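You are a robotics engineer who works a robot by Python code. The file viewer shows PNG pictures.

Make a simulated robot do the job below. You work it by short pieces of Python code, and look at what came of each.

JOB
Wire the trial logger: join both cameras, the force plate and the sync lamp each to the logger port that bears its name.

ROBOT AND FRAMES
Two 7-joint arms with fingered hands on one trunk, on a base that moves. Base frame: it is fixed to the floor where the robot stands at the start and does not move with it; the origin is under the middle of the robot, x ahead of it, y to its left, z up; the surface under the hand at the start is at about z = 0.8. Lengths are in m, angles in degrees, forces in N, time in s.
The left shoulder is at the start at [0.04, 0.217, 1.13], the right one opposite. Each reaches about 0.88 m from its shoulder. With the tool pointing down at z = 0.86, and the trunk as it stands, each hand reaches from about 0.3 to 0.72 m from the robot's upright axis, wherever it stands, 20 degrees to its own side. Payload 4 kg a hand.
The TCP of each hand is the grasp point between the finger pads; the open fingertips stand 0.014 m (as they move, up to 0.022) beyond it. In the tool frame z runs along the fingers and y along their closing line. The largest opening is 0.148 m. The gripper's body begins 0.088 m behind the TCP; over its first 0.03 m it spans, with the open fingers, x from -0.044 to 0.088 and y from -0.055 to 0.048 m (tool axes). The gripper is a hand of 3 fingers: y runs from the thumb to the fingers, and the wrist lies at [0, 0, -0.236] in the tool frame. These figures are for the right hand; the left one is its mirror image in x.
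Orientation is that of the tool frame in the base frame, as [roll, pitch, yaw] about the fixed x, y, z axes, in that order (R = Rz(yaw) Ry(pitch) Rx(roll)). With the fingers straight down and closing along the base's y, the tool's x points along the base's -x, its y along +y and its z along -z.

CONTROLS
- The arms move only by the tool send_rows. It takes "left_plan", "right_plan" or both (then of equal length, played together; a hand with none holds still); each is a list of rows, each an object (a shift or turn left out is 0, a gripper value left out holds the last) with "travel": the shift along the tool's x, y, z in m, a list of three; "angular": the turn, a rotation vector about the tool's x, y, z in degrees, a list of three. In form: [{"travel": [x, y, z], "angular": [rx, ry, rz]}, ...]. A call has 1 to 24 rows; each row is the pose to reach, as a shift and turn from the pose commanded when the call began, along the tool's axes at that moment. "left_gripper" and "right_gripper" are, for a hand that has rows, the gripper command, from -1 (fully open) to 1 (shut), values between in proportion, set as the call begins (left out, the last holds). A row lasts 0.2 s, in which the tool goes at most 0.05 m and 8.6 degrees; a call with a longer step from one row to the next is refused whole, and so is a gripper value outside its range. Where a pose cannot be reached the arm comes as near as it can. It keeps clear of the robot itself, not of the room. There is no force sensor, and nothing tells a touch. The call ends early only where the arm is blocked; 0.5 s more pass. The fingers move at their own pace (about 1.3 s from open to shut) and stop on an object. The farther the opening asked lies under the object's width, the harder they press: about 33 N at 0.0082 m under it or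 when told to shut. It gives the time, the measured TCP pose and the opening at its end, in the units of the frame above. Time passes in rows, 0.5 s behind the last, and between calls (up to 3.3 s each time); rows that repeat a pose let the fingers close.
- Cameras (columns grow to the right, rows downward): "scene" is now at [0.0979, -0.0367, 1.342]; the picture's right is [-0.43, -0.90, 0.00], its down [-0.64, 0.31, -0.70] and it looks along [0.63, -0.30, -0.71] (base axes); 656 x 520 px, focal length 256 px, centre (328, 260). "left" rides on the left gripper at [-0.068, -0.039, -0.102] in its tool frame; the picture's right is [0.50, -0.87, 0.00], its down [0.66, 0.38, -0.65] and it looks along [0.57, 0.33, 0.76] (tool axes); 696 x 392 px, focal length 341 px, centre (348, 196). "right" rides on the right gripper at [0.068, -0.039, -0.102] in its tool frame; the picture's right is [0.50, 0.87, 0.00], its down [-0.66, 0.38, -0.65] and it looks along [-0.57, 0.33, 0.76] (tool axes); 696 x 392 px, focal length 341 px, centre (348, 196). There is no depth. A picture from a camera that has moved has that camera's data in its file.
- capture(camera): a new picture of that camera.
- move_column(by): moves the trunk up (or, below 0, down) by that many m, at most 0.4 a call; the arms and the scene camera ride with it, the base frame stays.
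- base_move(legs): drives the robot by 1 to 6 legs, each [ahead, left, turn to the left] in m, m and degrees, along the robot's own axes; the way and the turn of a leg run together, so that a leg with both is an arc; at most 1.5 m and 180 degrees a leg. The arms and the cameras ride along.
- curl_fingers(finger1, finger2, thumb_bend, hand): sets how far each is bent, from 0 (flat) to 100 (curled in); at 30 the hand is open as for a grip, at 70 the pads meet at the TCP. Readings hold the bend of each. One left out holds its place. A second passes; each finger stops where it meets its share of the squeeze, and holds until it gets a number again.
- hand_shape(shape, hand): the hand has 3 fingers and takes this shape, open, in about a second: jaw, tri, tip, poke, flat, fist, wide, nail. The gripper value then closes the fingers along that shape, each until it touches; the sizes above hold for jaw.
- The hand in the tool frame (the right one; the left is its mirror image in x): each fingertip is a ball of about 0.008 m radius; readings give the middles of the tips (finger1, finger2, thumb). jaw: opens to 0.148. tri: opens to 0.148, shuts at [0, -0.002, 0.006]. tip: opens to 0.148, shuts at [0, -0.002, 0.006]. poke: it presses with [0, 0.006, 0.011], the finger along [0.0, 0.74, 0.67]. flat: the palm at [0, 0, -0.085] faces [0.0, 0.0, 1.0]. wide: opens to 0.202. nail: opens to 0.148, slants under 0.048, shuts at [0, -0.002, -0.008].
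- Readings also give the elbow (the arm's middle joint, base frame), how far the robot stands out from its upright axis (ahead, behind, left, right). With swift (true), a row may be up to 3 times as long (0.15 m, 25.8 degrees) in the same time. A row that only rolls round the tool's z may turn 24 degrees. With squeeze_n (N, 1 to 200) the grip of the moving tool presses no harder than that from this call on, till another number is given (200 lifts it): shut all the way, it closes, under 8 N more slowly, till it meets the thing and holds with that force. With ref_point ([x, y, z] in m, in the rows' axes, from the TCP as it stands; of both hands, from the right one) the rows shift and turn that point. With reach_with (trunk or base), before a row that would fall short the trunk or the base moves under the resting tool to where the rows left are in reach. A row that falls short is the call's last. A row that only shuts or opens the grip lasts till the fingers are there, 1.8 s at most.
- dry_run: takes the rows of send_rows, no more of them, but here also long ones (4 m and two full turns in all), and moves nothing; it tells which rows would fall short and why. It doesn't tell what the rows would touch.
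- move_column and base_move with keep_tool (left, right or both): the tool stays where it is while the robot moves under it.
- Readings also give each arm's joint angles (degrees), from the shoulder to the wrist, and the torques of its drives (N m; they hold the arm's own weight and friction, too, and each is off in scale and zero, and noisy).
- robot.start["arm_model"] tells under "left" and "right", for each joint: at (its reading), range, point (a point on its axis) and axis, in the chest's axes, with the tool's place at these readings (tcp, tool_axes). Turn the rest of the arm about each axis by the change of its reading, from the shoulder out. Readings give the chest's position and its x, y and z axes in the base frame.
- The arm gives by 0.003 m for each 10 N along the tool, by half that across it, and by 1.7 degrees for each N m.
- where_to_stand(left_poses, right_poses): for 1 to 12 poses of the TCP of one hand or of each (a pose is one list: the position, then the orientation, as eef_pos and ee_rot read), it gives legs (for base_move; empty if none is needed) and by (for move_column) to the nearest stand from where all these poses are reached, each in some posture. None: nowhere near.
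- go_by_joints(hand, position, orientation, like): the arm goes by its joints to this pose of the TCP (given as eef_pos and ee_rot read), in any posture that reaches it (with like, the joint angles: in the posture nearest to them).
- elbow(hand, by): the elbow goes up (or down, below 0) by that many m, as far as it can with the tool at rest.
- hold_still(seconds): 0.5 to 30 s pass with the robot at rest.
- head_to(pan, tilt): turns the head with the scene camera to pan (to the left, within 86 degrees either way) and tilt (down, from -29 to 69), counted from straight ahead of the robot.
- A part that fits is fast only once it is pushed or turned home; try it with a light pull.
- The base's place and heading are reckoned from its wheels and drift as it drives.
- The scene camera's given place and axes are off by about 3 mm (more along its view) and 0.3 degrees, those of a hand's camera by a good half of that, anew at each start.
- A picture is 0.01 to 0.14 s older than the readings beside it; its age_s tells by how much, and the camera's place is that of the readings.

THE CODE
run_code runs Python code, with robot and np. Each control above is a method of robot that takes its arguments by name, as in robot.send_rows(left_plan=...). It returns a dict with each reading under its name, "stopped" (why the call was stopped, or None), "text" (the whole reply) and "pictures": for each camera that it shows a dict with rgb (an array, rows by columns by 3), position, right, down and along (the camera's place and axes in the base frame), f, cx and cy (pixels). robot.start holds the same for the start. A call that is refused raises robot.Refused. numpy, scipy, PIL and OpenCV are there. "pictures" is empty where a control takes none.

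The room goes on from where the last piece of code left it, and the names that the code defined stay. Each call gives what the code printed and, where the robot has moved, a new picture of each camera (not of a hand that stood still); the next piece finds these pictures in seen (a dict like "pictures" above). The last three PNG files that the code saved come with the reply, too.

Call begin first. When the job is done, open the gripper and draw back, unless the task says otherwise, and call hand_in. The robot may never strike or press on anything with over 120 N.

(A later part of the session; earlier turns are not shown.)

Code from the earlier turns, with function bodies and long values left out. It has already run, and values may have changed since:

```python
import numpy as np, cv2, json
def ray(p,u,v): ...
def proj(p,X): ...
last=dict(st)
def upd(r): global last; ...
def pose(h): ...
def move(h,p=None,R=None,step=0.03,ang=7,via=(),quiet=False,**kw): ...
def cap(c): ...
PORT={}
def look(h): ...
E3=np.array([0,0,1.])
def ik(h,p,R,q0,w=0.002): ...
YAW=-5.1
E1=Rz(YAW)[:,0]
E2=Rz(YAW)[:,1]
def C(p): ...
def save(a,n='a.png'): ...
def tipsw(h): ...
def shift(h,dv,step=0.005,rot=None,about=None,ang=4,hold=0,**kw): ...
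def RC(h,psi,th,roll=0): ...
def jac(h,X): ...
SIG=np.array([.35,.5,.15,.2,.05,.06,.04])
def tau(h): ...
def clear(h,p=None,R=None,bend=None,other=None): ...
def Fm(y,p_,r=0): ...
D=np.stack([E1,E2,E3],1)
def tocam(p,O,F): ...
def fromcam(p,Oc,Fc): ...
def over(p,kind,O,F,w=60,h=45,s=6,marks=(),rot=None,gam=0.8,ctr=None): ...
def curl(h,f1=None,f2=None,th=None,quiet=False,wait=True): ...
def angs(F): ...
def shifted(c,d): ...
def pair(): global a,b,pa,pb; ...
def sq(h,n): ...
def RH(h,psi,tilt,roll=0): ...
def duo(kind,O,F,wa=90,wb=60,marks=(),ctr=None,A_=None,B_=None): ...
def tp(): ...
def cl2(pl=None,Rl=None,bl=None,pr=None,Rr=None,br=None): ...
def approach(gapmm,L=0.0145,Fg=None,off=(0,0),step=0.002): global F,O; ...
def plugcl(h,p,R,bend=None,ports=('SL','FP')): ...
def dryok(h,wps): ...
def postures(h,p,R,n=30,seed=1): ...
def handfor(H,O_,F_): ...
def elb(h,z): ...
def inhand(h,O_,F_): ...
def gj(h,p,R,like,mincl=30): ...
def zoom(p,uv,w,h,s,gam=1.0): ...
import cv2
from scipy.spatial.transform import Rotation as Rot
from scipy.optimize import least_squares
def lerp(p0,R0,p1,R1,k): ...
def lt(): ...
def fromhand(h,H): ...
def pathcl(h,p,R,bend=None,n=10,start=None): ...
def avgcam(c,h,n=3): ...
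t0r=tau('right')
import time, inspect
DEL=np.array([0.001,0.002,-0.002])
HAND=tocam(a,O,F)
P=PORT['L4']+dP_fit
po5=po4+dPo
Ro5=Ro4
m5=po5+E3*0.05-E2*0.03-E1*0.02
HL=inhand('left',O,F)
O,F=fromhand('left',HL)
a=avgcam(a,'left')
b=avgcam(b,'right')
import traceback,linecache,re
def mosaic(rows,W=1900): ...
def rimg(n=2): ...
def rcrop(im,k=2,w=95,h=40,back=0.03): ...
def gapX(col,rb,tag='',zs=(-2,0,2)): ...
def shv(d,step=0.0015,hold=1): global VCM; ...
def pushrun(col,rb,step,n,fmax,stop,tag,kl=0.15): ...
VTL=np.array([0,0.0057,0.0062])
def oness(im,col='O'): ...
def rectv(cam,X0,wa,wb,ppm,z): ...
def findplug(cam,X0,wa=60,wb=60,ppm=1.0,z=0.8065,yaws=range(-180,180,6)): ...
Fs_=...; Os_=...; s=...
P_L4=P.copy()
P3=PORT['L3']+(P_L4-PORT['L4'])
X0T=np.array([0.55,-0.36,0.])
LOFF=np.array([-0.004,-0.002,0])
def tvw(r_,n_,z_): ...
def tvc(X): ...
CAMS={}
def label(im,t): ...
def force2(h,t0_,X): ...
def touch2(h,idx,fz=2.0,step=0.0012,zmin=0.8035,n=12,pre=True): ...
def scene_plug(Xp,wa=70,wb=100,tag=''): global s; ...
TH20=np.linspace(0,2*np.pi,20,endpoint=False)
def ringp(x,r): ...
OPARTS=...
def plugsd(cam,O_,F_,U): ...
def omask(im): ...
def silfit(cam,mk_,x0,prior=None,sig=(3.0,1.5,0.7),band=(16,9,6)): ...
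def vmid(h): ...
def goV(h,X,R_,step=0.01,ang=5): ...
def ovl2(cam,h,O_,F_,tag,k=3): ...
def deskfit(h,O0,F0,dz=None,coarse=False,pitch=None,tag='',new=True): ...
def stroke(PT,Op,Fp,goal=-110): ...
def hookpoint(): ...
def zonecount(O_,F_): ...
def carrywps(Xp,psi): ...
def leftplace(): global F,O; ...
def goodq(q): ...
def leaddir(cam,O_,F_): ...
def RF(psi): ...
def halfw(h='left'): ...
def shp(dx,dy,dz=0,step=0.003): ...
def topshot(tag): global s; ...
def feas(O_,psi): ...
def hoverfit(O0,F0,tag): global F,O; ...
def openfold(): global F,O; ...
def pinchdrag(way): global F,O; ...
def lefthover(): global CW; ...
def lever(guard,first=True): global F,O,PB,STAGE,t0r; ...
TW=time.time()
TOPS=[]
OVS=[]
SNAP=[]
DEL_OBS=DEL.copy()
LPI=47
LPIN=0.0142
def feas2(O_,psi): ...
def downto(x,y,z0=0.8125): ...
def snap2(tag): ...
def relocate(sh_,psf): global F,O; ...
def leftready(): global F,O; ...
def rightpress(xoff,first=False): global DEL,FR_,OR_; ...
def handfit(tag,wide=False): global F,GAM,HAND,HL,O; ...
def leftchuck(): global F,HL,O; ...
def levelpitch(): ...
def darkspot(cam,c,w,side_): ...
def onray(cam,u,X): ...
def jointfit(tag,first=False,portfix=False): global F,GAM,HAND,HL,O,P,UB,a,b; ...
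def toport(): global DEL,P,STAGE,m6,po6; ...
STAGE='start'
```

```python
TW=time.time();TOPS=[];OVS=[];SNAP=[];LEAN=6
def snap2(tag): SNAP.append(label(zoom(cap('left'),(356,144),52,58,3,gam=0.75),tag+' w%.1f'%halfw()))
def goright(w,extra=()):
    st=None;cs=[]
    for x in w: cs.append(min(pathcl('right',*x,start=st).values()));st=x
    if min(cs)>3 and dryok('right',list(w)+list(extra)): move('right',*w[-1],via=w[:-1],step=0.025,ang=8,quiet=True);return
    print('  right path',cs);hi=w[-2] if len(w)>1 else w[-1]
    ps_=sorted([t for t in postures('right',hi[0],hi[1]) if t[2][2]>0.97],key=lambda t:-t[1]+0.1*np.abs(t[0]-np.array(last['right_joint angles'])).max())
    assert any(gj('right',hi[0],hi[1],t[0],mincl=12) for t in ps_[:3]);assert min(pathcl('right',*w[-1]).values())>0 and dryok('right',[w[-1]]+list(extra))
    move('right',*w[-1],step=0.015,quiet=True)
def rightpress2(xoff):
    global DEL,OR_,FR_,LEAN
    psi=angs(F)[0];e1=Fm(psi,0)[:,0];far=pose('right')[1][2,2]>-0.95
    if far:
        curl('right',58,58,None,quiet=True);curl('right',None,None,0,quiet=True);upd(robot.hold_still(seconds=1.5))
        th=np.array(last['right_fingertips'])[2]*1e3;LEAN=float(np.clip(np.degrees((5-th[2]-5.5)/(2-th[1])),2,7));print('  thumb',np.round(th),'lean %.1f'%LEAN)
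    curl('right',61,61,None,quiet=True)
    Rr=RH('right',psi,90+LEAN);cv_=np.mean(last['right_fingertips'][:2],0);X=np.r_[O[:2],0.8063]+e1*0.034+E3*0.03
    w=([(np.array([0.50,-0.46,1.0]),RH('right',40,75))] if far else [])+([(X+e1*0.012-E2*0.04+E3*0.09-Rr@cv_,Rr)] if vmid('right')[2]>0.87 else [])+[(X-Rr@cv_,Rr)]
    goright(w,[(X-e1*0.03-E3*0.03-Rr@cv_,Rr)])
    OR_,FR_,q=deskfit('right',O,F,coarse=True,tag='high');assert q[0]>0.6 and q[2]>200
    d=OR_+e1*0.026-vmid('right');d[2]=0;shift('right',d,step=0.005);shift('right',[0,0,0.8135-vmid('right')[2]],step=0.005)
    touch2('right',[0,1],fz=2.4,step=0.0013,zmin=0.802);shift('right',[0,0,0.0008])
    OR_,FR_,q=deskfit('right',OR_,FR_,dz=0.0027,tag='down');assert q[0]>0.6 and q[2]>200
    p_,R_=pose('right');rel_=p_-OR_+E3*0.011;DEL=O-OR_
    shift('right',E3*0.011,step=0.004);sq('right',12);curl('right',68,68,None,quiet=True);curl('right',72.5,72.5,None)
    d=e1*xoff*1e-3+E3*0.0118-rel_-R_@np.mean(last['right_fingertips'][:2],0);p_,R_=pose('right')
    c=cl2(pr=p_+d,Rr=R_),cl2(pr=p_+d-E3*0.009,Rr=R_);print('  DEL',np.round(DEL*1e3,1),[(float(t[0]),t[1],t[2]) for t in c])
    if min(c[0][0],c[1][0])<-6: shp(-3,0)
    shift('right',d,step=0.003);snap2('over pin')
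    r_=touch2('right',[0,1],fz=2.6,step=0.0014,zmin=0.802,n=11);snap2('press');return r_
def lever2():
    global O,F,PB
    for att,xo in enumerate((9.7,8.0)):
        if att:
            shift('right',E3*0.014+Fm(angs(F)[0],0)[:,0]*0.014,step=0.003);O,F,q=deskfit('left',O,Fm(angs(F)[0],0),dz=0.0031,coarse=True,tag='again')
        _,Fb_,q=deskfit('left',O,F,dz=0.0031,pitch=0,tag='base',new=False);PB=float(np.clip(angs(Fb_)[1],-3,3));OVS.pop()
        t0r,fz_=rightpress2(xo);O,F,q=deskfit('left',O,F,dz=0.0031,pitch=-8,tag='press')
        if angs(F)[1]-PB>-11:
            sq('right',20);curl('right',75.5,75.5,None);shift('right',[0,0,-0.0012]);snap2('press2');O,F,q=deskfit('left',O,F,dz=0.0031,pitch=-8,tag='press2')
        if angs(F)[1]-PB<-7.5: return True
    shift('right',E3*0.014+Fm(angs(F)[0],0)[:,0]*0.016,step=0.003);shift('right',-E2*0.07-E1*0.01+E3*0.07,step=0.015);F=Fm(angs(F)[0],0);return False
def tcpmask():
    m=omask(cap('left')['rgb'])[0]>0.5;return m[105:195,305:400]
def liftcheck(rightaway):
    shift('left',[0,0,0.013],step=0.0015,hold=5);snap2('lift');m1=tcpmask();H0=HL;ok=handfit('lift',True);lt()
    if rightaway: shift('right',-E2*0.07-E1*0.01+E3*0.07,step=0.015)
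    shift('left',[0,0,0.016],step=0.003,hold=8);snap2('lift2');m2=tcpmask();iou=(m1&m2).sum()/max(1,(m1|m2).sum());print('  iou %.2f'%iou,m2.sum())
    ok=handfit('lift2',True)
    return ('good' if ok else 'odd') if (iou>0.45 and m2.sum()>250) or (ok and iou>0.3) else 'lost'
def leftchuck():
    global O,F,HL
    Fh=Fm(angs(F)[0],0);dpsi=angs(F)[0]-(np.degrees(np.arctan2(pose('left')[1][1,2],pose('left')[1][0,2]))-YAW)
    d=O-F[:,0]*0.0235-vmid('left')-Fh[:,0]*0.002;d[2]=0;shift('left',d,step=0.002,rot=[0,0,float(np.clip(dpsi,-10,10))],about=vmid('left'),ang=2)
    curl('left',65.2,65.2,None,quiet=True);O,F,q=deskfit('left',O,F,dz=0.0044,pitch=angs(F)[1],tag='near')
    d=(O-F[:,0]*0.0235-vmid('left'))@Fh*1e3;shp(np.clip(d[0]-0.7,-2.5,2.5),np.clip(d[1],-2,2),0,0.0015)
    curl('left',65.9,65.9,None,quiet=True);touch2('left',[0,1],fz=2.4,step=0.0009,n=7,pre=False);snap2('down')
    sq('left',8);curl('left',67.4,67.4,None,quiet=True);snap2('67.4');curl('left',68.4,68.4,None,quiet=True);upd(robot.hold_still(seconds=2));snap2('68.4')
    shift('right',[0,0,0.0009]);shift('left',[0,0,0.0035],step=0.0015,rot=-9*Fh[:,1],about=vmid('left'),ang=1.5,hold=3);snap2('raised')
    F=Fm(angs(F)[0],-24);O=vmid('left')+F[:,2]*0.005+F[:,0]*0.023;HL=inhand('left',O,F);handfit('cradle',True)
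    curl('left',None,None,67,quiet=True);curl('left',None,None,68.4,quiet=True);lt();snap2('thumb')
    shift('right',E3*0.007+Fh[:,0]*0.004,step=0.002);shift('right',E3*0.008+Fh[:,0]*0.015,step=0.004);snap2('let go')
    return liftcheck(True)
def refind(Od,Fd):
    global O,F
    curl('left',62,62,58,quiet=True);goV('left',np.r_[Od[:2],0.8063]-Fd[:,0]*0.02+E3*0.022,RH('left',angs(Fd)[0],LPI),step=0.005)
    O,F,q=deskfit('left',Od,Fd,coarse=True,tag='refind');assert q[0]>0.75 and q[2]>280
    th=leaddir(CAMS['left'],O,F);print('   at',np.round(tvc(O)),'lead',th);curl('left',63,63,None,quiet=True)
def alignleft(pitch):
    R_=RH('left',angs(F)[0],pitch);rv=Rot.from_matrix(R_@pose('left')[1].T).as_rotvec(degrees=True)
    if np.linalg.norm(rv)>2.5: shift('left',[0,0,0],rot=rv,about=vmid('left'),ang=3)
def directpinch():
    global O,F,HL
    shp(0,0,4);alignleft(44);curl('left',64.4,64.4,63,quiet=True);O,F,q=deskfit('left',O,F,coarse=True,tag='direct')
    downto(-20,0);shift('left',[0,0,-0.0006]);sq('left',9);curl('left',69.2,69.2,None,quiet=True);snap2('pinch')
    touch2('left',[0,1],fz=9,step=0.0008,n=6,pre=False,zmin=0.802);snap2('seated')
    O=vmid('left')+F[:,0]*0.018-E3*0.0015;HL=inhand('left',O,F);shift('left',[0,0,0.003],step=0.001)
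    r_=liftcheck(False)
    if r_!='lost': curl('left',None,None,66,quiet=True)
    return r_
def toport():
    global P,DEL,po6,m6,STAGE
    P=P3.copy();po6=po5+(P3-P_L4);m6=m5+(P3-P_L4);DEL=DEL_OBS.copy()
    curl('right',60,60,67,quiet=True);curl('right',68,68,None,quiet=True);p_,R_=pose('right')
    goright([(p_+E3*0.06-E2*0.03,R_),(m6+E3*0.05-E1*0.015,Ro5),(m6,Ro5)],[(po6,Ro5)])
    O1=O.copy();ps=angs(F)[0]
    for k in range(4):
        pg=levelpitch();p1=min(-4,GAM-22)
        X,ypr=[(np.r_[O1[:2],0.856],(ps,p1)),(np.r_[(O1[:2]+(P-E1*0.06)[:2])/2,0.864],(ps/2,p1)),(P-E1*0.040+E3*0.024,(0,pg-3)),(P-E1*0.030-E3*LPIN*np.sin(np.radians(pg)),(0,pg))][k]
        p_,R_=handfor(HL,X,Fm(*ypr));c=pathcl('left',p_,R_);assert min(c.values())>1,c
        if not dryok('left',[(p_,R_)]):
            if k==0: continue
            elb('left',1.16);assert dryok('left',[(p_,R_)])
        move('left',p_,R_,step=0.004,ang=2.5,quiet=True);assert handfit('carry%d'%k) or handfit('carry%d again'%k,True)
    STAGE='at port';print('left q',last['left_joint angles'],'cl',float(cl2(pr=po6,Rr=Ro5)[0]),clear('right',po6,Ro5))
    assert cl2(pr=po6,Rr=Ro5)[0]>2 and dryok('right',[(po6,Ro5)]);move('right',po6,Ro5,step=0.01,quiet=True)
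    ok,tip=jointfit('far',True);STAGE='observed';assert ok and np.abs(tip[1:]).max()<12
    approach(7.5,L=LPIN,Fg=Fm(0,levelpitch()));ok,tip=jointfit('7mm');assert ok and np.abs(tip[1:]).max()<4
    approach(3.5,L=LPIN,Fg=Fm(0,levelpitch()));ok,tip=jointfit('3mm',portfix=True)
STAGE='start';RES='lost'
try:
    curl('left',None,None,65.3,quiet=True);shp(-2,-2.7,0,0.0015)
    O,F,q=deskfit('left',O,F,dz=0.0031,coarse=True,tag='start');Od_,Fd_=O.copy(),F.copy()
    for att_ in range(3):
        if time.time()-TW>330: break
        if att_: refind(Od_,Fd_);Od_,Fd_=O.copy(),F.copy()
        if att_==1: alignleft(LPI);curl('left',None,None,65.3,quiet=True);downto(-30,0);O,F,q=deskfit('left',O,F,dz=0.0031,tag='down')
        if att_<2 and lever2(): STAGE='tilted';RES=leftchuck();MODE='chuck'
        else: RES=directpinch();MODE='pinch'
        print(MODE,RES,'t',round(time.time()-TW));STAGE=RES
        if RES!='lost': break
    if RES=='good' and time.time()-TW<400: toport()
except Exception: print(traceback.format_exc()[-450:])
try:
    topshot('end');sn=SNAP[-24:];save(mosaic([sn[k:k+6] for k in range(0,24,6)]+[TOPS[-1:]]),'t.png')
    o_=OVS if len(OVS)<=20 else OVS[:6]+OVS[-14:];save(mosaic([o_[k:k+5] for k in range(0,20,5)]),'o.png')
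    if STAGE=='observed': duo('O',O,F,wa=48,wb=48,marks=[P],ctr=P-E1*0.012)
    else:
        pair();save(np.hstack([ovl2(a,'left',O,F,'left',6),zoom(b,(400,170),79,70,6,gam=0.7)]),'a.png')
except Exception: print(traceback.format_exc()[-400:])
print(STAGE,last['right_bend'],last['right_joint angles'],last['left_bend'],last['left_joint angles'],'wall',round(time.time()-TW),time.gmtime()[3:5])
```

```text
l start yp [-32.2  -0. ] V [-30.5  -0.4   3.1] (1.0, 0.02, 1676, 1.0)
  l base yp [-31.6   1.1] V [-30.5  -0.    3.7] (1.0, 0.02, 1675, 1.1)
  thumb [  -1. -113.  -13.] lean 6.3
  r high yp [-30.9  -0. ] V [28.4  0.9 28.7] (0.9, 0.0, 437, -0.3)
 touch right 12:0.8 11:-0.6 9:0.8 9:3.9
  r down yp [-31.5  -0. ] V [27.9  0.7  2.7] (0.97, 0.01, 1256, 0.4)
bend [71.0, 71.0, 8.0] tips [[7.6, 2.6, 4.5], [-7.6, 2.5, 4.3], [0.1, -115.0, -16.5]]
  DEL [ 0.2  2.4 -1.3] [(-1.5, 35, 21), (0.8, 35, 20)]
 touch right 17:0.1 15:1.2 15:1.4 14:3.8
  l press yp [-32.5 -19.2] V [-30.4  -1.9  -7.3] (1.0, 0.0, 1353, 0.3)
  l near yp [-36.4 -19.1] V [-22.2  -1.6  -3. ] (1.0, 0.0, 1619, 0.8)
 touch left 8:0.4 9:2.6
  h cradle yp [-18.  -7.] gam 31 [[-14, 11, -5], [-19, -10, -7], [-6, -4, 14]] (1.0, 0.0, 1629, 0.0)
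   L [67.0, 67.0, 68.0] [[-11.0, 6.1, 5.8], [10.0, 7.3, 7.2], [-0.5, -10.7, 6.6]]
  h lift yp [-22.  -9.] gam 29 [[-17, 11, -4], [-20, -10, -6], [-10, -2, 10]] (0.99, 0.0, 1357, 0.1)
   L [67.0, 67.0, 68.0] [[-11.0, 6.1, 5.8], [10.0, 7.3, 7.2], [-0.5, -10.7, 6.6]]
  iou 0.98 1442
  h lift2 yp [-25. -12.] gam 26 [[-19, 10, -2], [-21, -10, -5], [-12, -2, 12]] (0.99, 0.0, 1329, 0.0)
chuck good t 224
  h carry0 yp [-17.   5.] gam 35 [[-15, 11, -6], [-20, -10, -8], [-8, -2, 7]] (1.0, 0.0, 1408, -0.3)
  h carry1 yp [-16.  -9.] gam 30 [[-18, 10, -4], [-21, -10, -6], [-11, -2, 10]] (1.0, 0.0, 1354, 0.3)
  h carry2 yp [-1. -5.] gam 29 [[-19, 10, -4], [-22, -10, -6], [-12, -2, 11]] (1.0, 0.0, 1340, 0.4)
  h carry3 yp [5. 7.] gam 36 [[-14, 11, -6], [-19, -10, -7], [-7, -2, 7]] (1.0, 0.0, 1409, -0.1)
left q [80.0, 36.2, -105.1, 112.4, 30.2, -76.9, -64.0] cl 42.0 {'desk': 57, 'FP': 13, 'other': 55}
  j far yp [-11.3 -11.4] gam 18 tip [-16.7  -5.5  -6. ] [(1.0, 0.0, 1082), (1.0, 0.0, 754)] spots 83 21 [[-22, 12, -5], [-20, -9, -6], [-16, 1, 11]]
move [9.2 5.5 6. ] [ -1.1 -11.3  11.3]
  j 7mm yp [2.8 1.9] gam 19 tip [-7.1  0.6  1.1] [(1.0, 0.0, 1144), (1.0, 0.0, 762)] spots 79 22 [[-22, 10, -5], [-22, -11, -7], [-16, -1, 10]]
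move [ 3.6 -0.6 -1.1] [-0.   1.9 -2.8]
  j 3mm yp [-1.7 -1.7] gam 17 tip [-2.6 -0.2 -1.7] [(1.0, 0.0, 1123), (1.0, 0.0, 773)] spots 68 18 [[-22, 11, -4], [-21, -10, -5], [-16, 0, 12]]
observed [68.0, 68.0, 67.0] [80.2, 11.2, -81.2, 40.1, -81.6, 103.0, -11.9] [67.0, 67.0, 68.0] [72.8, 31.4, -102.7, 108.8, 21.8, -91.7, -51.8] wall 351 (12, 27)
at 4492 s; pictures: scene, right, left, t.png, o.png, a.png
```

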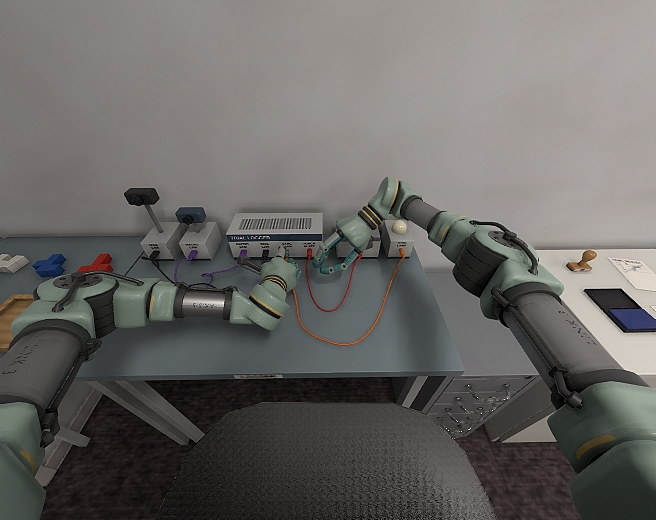

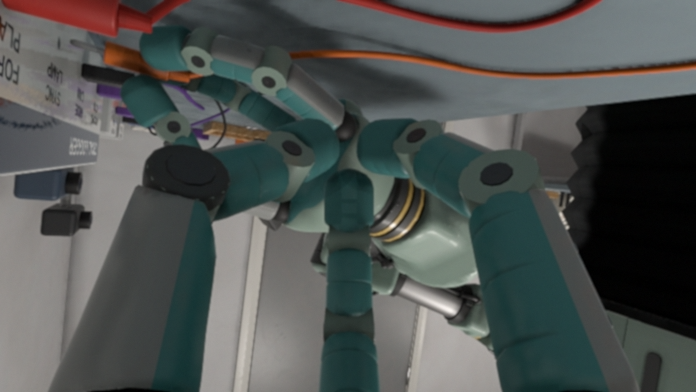

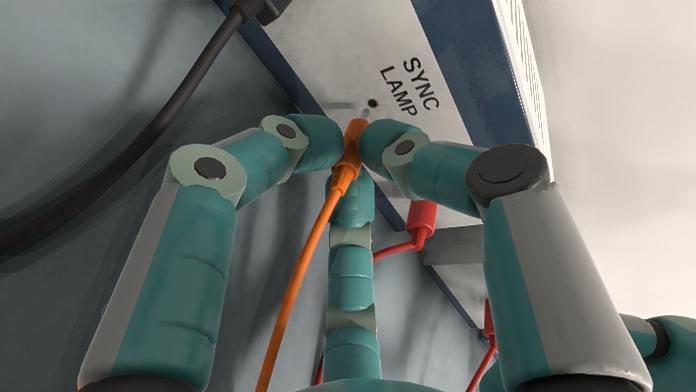

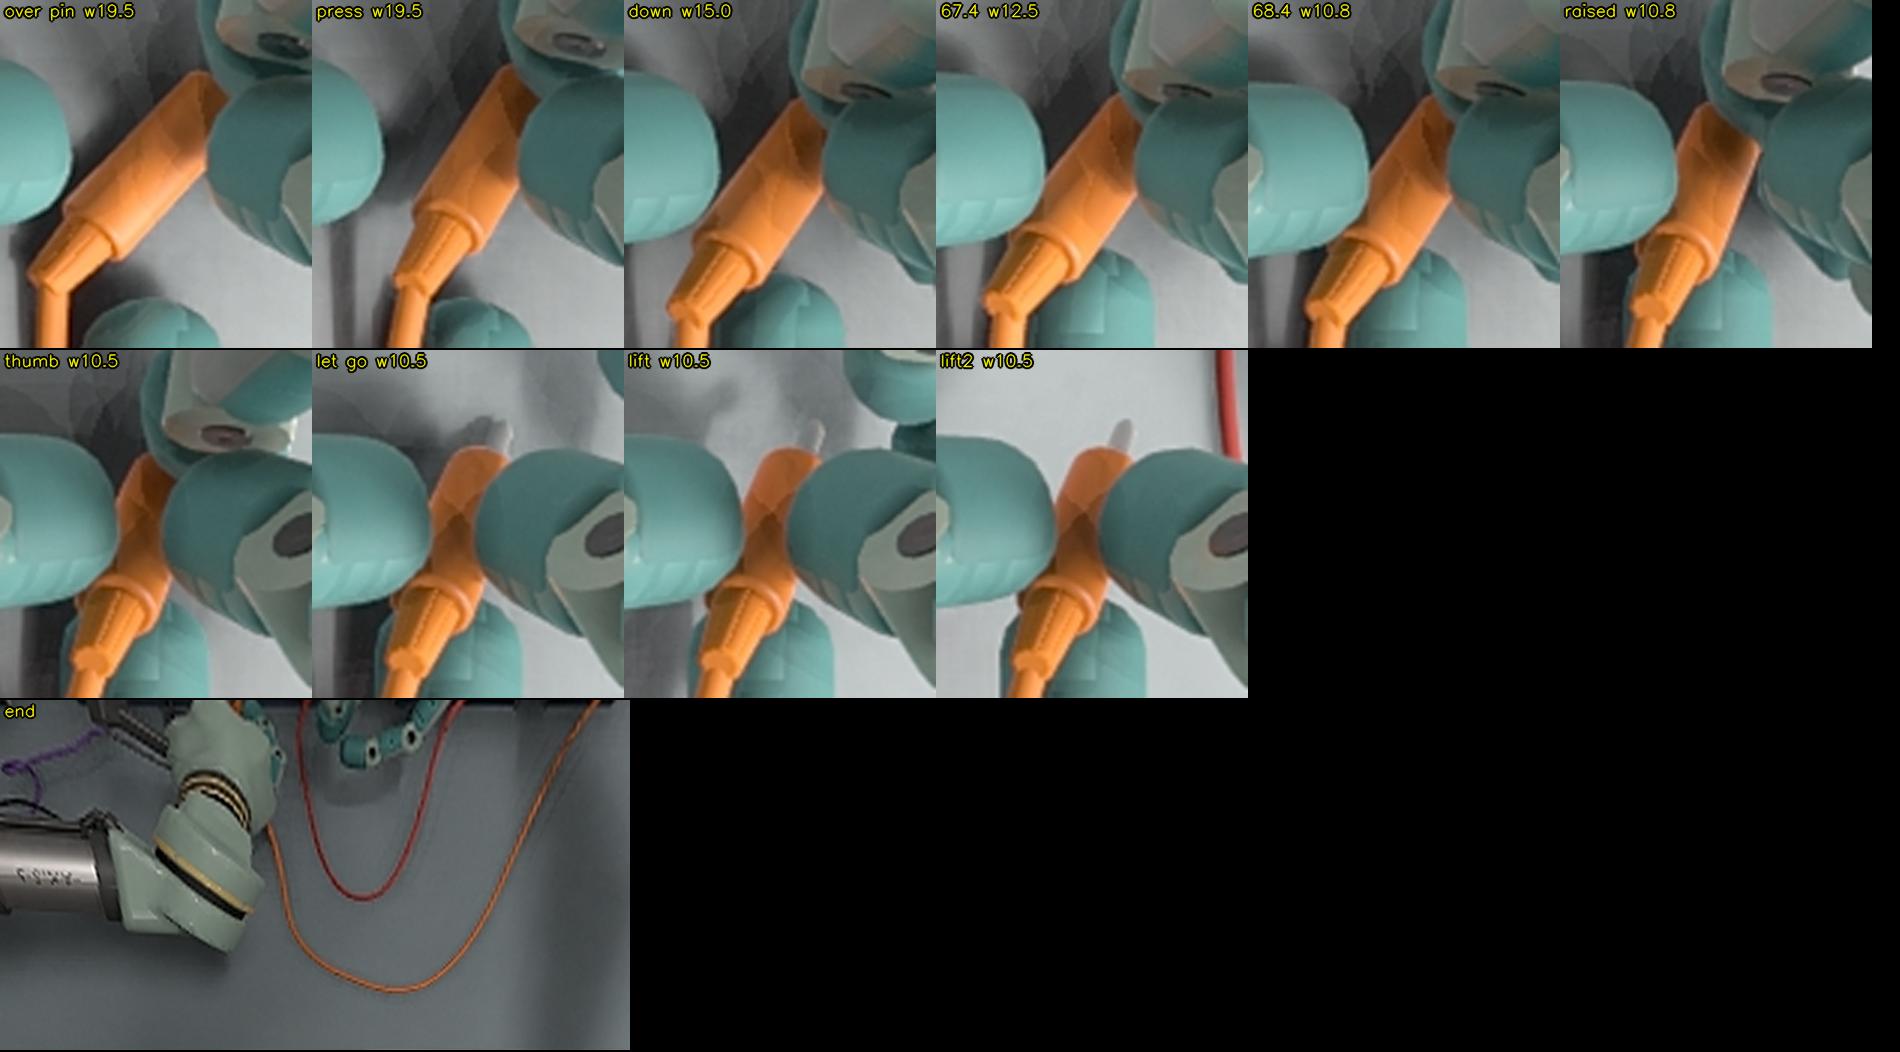

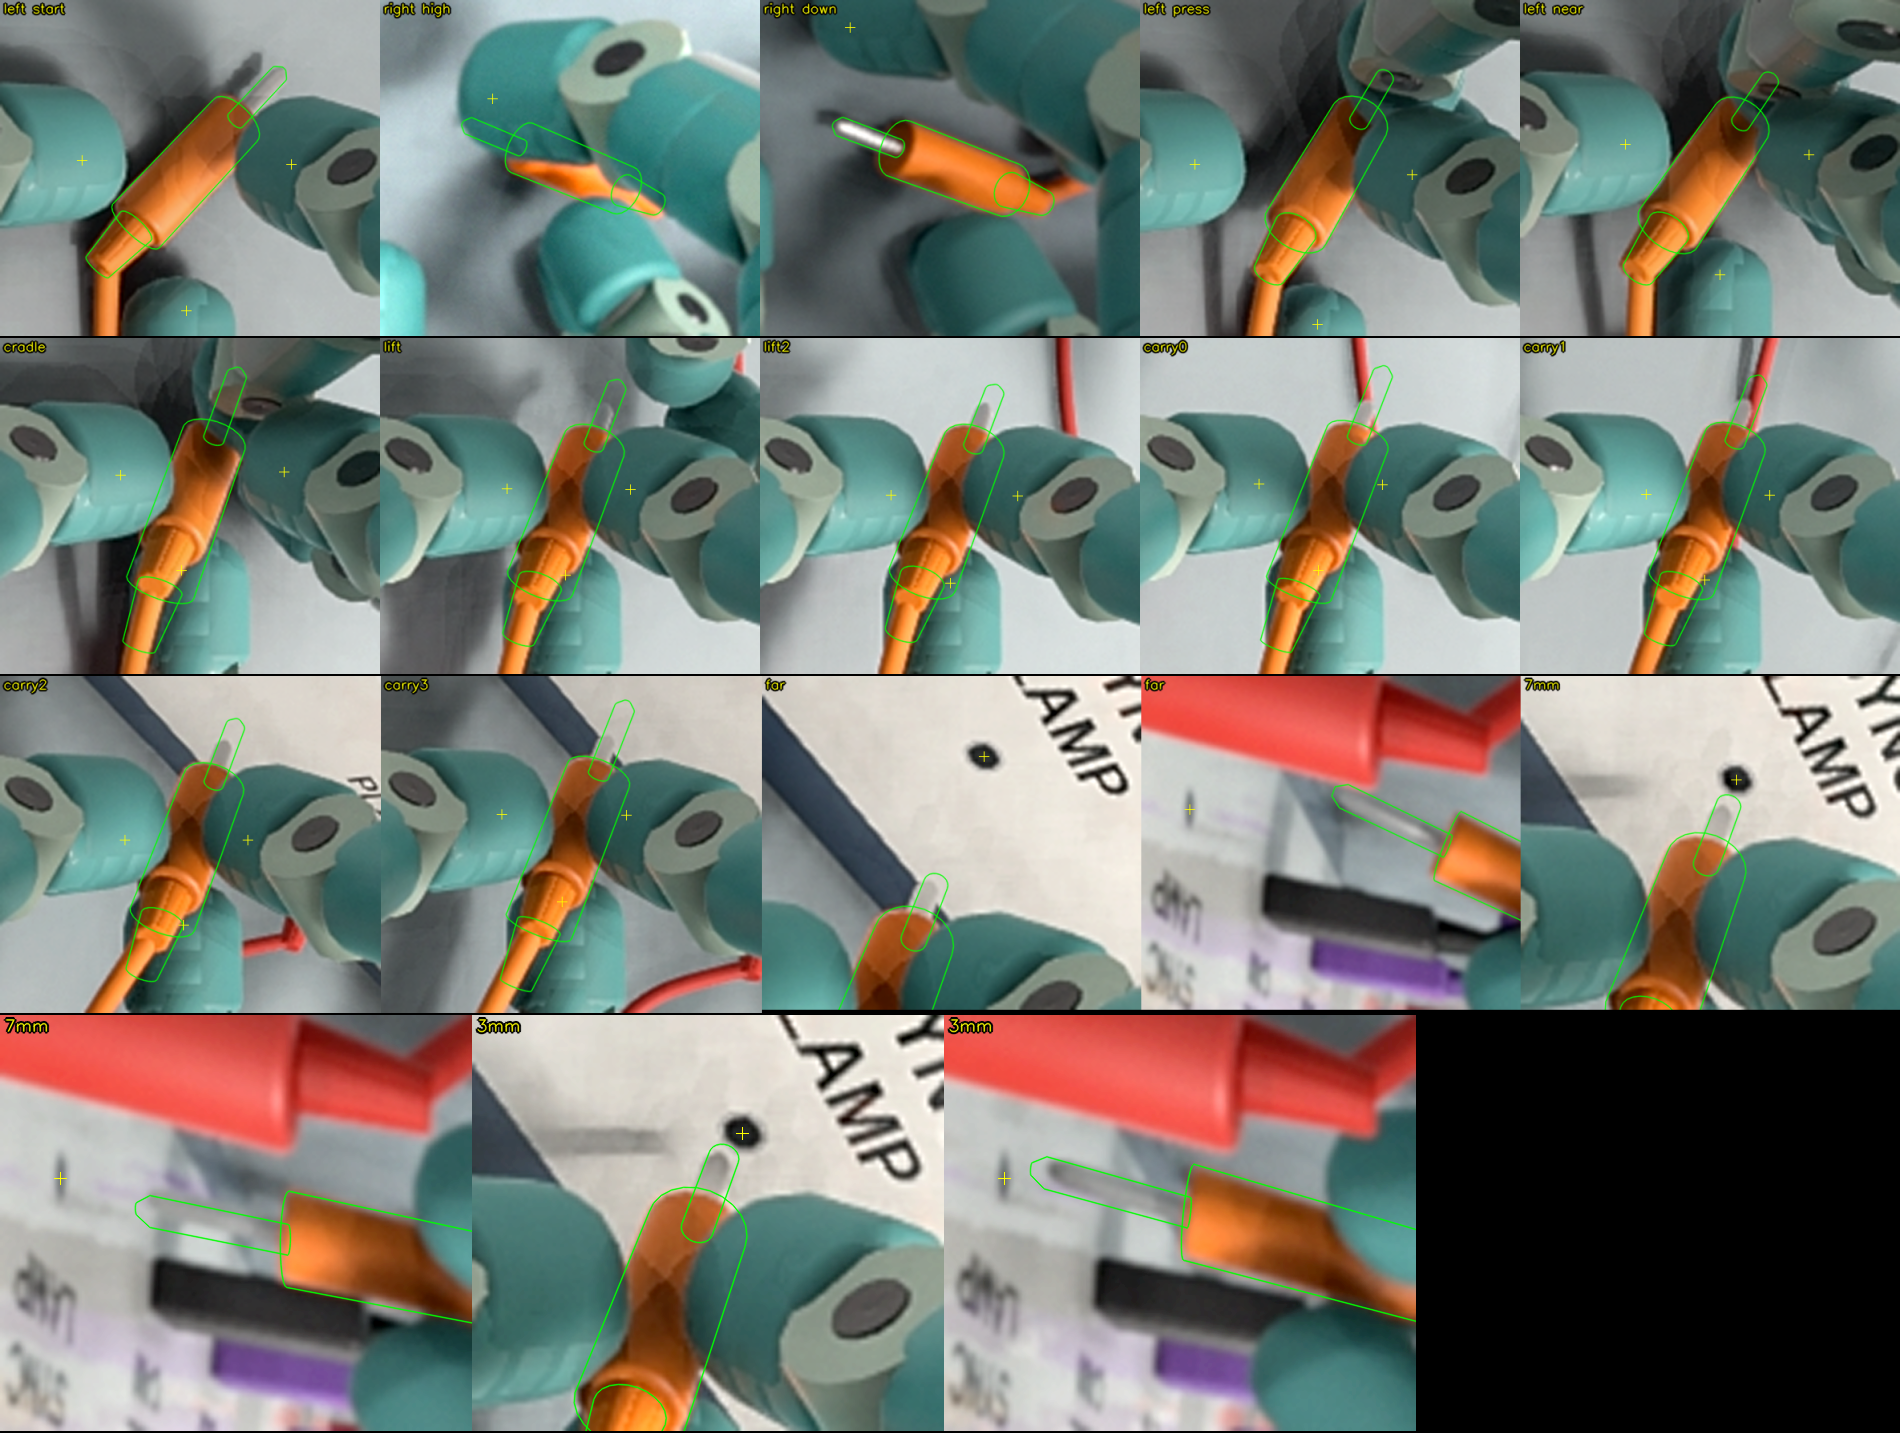

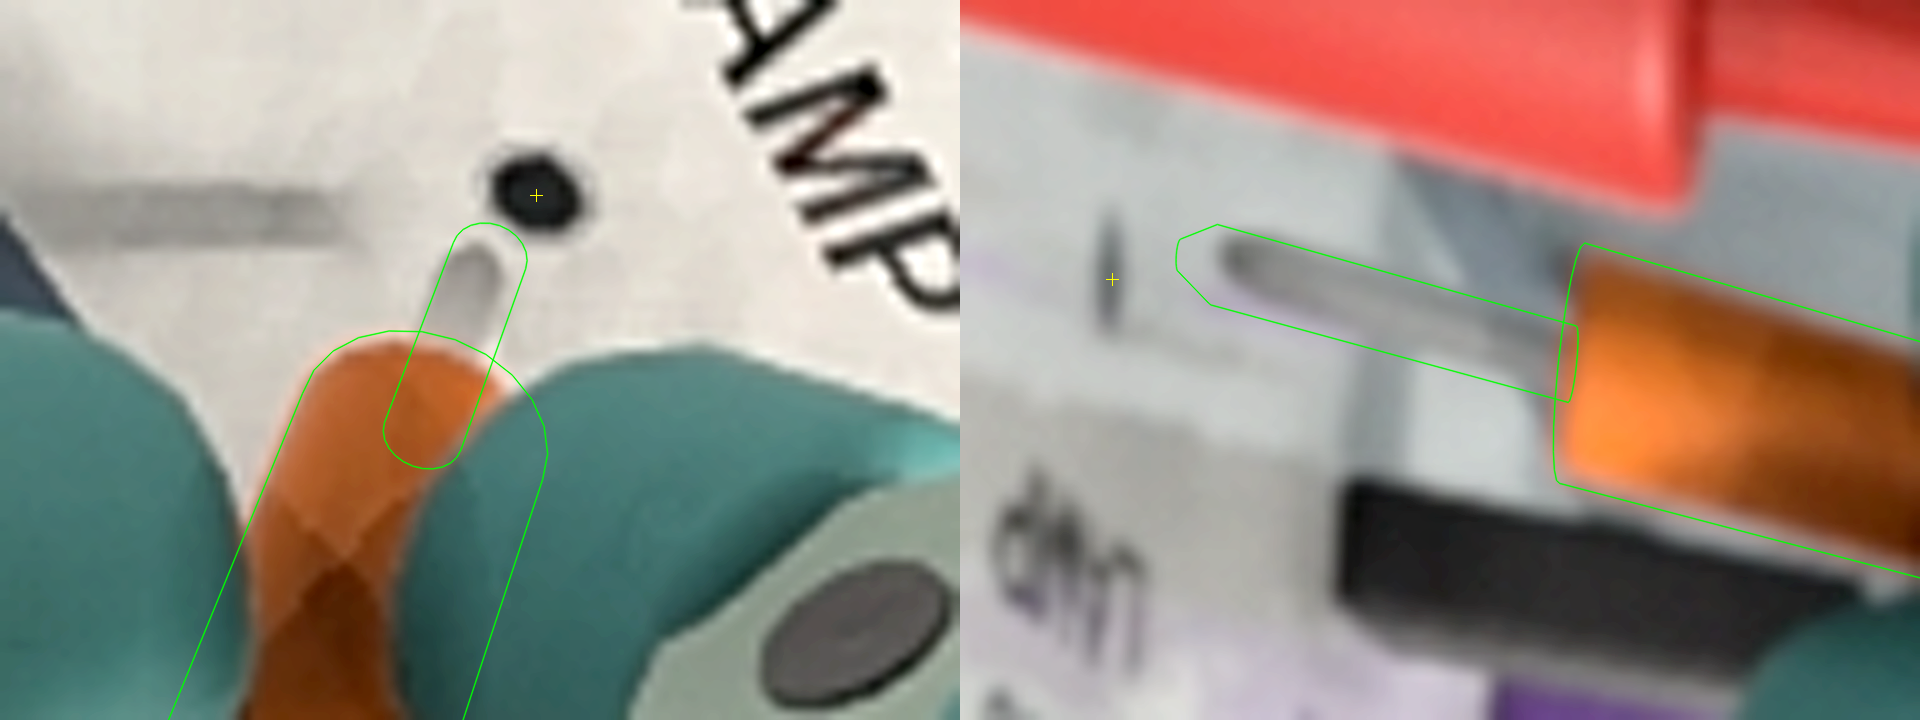

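```python
import inspect,dis,io,os,contextlib,re,copy,time,traceback
from PIL import Image as _Im
T0=time.time()
def cdis(co,ind=''):
    out=[];line=[]
    for i in dis.get_instructions(co):
        if i.starts_line and line: out.append(ind+' '.join(line)); line=[]
        o=i.opname
        if o in('RESUME','PRECALL','PUSH_NULL','CACHE','NOP','EXTENDED_ARG','COPY_FREE_VARS','MAKE_CELL'): continue
        if o.startswith('LOAD_ATTR') or o=='LOAD_METHOD': t='.'+str(i.argval)
        elif o.startswith('LOAD_CONST'): t='<code>' if hasattr(i.argval,'co_code') else repr(i.argval)
        elif o.startswith('LOAD'): t=str(i.argval)
        elif o.startswith('STORE'): t='=>'+('G:' if 'GLOBAL' in o else '')+str(i.argval)
        elif o in('BINARY_OP','COMPARE_OP'): t=i.argrepr
        elif o.startswith('CALL'): t='call%s'%i.arg
        else: t=o.lower()[:14]+('' if i.arg is None else ':'+str(i.argrepr or i.arg))
        line.append(t)
    out.append(ind+' '.join(line))
    for c in co.co_consts:
        if hasattr(c,'co_code'): out.append(ind+'-- sub '+c.co_name); out+=cdis(c,ind+'   ')
    return out
SIGS=[]
try:
    with open('my_helpers.txt','w') as fh_:
        for n_ in ['pushrun','gapX','tailz','shv','curl','sq','grip','jointfit','pose','shift','move','tau','force','force2','touch2','approach','rimg','rcrop','lsnap','snap2','mosaic','save','label','tipsw','vmid','halfw','goright','gj','cap','look','zoom','duo','toport','pitchup','topshot','lt','upd','clear','pathcl','dryok','C','proj']:
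            f_=globals().get(n_)
            if not inspect.isfunction(f_): continue
            s_='%s%s'%(n_,inspect.signature(f_)); SIGS.append(re.sub(r'\s+','',s_)[:90]); fh_.write('### '+s_+'\n')
            src_=''
            try: src_=inspect.getsource(f_)
            except Exception: pass
            fh_.write(src_+'\n' if src_.lstrip().startswith('def '+n_) else '\n'.join(cdis(f_.__code__))+'\n')
except Exception: print(traceback.format_exc()[-400:])
def triples(txt):
    o=[]
    for m in re.findall(r'[\[\(]([^\[\]\(\)]*)[\]\)]',txt):
        v=re.findall(r'-?\d+\.?\d*(?:e-?\d+)?',m)
        if len(v)==3: o.append(np.array([float(x) for x in v]))
    return o
def jf(tag,pf=True):
    s=io.StringIO(); r=None
    try:
        with contextlib.redirect_stdout(s): r=jointfit(tag,portfix=pf)
    except Exception: print('jointfit failed',traceback.format_exc()[-300:])
    txt=s.getvalue(); print(tag,'|',txt[-350:].strip(),'| ret',re.sub(r'\s+',' ',repr(r))[:140])
    return triples(txt)
def PR(step,n,fmax,stop,tag):
    ps=list(inspect.signature(pushrun).parameters)
    kw=dict(step=step,n=n,fmax=fmax,stop=stop,tag=tag)
    if all(k in ps for k in kw): return pushrun('O',5.3,**kw)
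    return pushrun('O',5.3,step,n,fmax,stop,tag)
def num(x):
    try:
        v=float(np.ravel(x)[0]); return v if np.isfinite(v) else None
    except Exception: return None
def GAP():
    try: return num(gapX('O',5.3))
    except Exception:
        print('gapX failed',traceback.format_exc()[-200:]); return None
PLOG=[]; STAGE='start'
try:
    LPIN=0.013 if LPIN<1 else 13.0
    p_,R_=pose('left'); VCM=(p_+R_@VTL-P)@D*1e3
    FRS=[];LFS=[];BIG=[]
    print('VCM',np.round(VCM,1))
    tr=jf('j0'); idx=None
    for i_,v_ in enumerate(tr):
        if -5.6<v_[0]<-1.8 and abs(v_[1])<1.1 and -2.8<v_[2]<-0.9: idx=i_
    d_=np.array([0,0,1.8]) if idx is None else np.array([0,-0.7*tr[idx][1],0.5*(1.85-tr[idx][2])])
    print('idx',idx,'shift',np.round(d_,2)); shv(list(d_))
    Psv=P.copy(); bsv=copy.deepcopy(b)
    tr=jf('j1')
    if np.linalg.norm(P-Psv)>0.0013:
        print('port fix jumped',np.round((P-Psv)@D*1e3,1),'-> restored'); P=Psv; b=bsv
    elif idx is not None and len(tr)>idx:
        e_=tr[idx]
        if -6<e_[0]<-1.5 and 0.45<np.hypot(e_[1],e_[2])<1.7:
            print('second correction',np.round(-0.7*e_[1:],2)); shv([0,-0.7*e_[1],-0.7*e_[2]]); 
    STAGE='centred'
    g0=GAP(); print('g0',g0)
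    if g0 is not None and 14.5<g0<19.5:
        v0=float(VCM[0]); t0=tau('left')
        def stopA(g,f):
            g=num(g); PLOG.append((float(VCM[0])-v0,g,num(f)))
            trav=float(VCM[0])-v0
            if g is None: return trav>g0-13+2
            lag=g-(g0-trav)
            return g<9.9 or (lag>1.7 and g>11.5 and trav>g0-13+0.5)
        PR(1.0,int(np.ceil(g0-13+4.5)),3.0,stopA,'pA')
        g1=GAP(); trav=float(VCM[0])-v0; print('after A: gap',g1,'travel',round(trav,1))
        if g1 is not None and 10.6<=g1<11.8:
            PR(1.0,2,5.0,stopA,'pA2'); g1=GAP(); trav=float(VCM[0])-v0; print('after A2: gap',g1,'travel',round(trav,1))
        if g1 is not None and g1<10.6 and trav>g0-13+1.5:
            STAGE='pin in'
            try: sq('left',18)
            except TypeError: robot.send_rows(left_plan=[{'travel':[0,0,0],'angular':[0,0,0]}],squeeze_n=18)
            curl('left',68.4,68.4,68.4)
            g2=GAP(); print('after squeeze: gap',g2)
            if g2 is not None and g2<11.2:
                def stopB(g,f):
                    g=num(g); f=num(f); trav=float(VCM[0])-v0; PLOG.append((trav,g,f))
                    if trav>g0+6.0: return True
                    if g is None: return False
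                    return (g<1.2 and f is not None and abs(f)>14) or g>11.8
                PR(1.2,16,19.0,stopB,'pB')
                g3=GAP(); print('after B: gap',g3,'travel',round(float(VCM[0])-v0,1))
                STAGE='pushed'
                fl=abs(PLOG[-1][2] or 0)
                if fl>5: shv([-min(3.0,0.2*fl),0,0]); print('unloaded: gap',GAP())
        else:
            STAGE='not in'
            if g1 is not None and g1<14.5: shv([-2.5,0,0])
            jf('j2',False)
except Exception: print(traceback.format_exc()[-900:])
try:
    x_=rcrop(rimg(3),k=5,w=64,h=45,back=0.02); _Im.fromarray(np.asarray(x_).astype(np.uint8)).save('end_r.png')
except Exception: print(traceback.format_exc()[-300:])
print('STAGE',STAGE,'VCM',np.round(VCM,1),'wall',round(time.time()-T0))
print(os.path.abspath('my_helpers.txt')); print(' '.join(SIGS)[:1700])
```

```text
VCM [-38.    0.6  -4.1]
j0 | j j0 yp [-1.7 -1.8] gam 17 tip [-3.8 -0.1 -1.8] [(1.0, 0.0, 1117), (1.0, 0.0, 769)] spots 74 20 [[-21, 11, -4], [-21, -10, -5], [-16, 0, 12]] | ret (True, array([-3.8314, -0.1189, -1.7771]))
idx 0 shift [0.   0.07 1.83]
j1 | j j1 yp [-1.5 -1.5] gam 18 tip [-3.9  0.7  0.4] [(1.0, 0.0, 1133), (1.0, 0.0, 824)] spots 69 19 [[-23, 8, -4], [-22, -13, -6], [-17, -2, 11]] | ret (True, array([-3.9055, 0.71 , 0.4008]))
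second correction [-0.49 -0.28]
g0 17.600000000000016
pA (-37 g16.6 F-0,-0,0) (-36 g16.5 F2,-1,-0) (-35 g15.9 F2,-1,-1) (-34 g14.3 F2,-1,-0) (-33 g13.5 F1,-0,0) (-32 g12.1 F0,-0,-0) (-31 g12.2 F-0,-0,0) (-30 g11.1 F-2,-0,1) (-29 g10.7 F-2,-0,0) (-28 g10.4 F-2,-0,0) [-28.    0.2  -2.6]
   L [68.0, 67.0, 68.0] [[-11.0, 6.1, 5.8], [10.0, 7.3, 7.2], [-0.5, -10.7, 6.6]]
after A: gap 10.400000000000011 travel 10.0
bend [69.0, 66.0, 68.0] tips [[-9.1, 2.0, 5.8], [11.3, 9.2, 6.8], [0.3, -11.9, 5.8]]
after squeeze: gap 10.400000000000011
pB (-27 g9.4 F-4,1,1) (-26 g9.0 F-3,0,0) (-24 g10.3 F2,-2,-0) (-23 g10.3 F2,-1,1) (-22 g11.7 F1,-1,-0) (-21 gnan F2,-1,-0) (-20 gnan F-1,-0,1) (-18 gnan F-1,-0,1) (-17 gnan F-0,-1,1) (-16 gnan F2,-1,-0) (-15 gnan F-0,-0,0) (-14 gnan F1,-1,-0) [-13.6   0.2  -2.6]
   L [68.0, 68.0, 68.0] [[-10.4, 6.2, 5.6], [10.9, 5.5, 5.4], [-0.4, -11.1, 5.7]]
after B: gap None travel 24.4
STAGE pushed VCM [-13.6   0.2  -2.6] wall 126
/workdir/runs/start0/my_helpers.txt
pushrun(col,rb,step,n,fmax,stop,tag,kl=0.15) gapX(col,rb,tag='',zs=(-2,0,2)) tailz(xmm,col,wmin,wmax) shv(d,step=0.0015,hold=1) curl(h,f1=None,f2=None,th=None,quiet=False,wait=True) sq(h,n) grip(h,g,n=2,**kw) jointfit(tag,first=False,portfix=False) pose(h) shift(h,dv,step=0.005,rot=None,about=None,ang=4,hold=0,**kw) move(h,p=None,R=None,step=0.03,ang=7,via=(),quiet=False,**kw) tau(h) force(h,t0) force2(h,t0_,X) touch2(h,idx,fz=2.0,step=0.0012,zmin=0.8035,n=12,pre=True) approach(gapmm,L=0.0145,Fg=None,off=(0,0),step=0.002) rimg(n=2) rcrop(im,k=2,w=95,h=40,back=0.03) lsnap() snap2(tag) mosaic(rows,W=1900) save(a,n='a.png') label(im,t) tipsw(h) vmid(h) halfw(h='left') goright(w,extra=()) gj(h,p,R,like,mincl=30) cap(c) look(h) zoom(p,uv,w,h,s,gam=1.0) duo(kind,O,F,wa=90,wb=60,marks=(),ctr=None,A_=None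,B_=None) toport() pitchup(angles,bend) topshot(tag) lt() upd(r) clear(h,p=None,R=None,bend=None,other=None) pathcl(h,p,R,bend=None,n=10,start=None) dryok(h,wps) C(p) proj(p,X)
at 4511 s; pictures: scene, left, end_r.png
```

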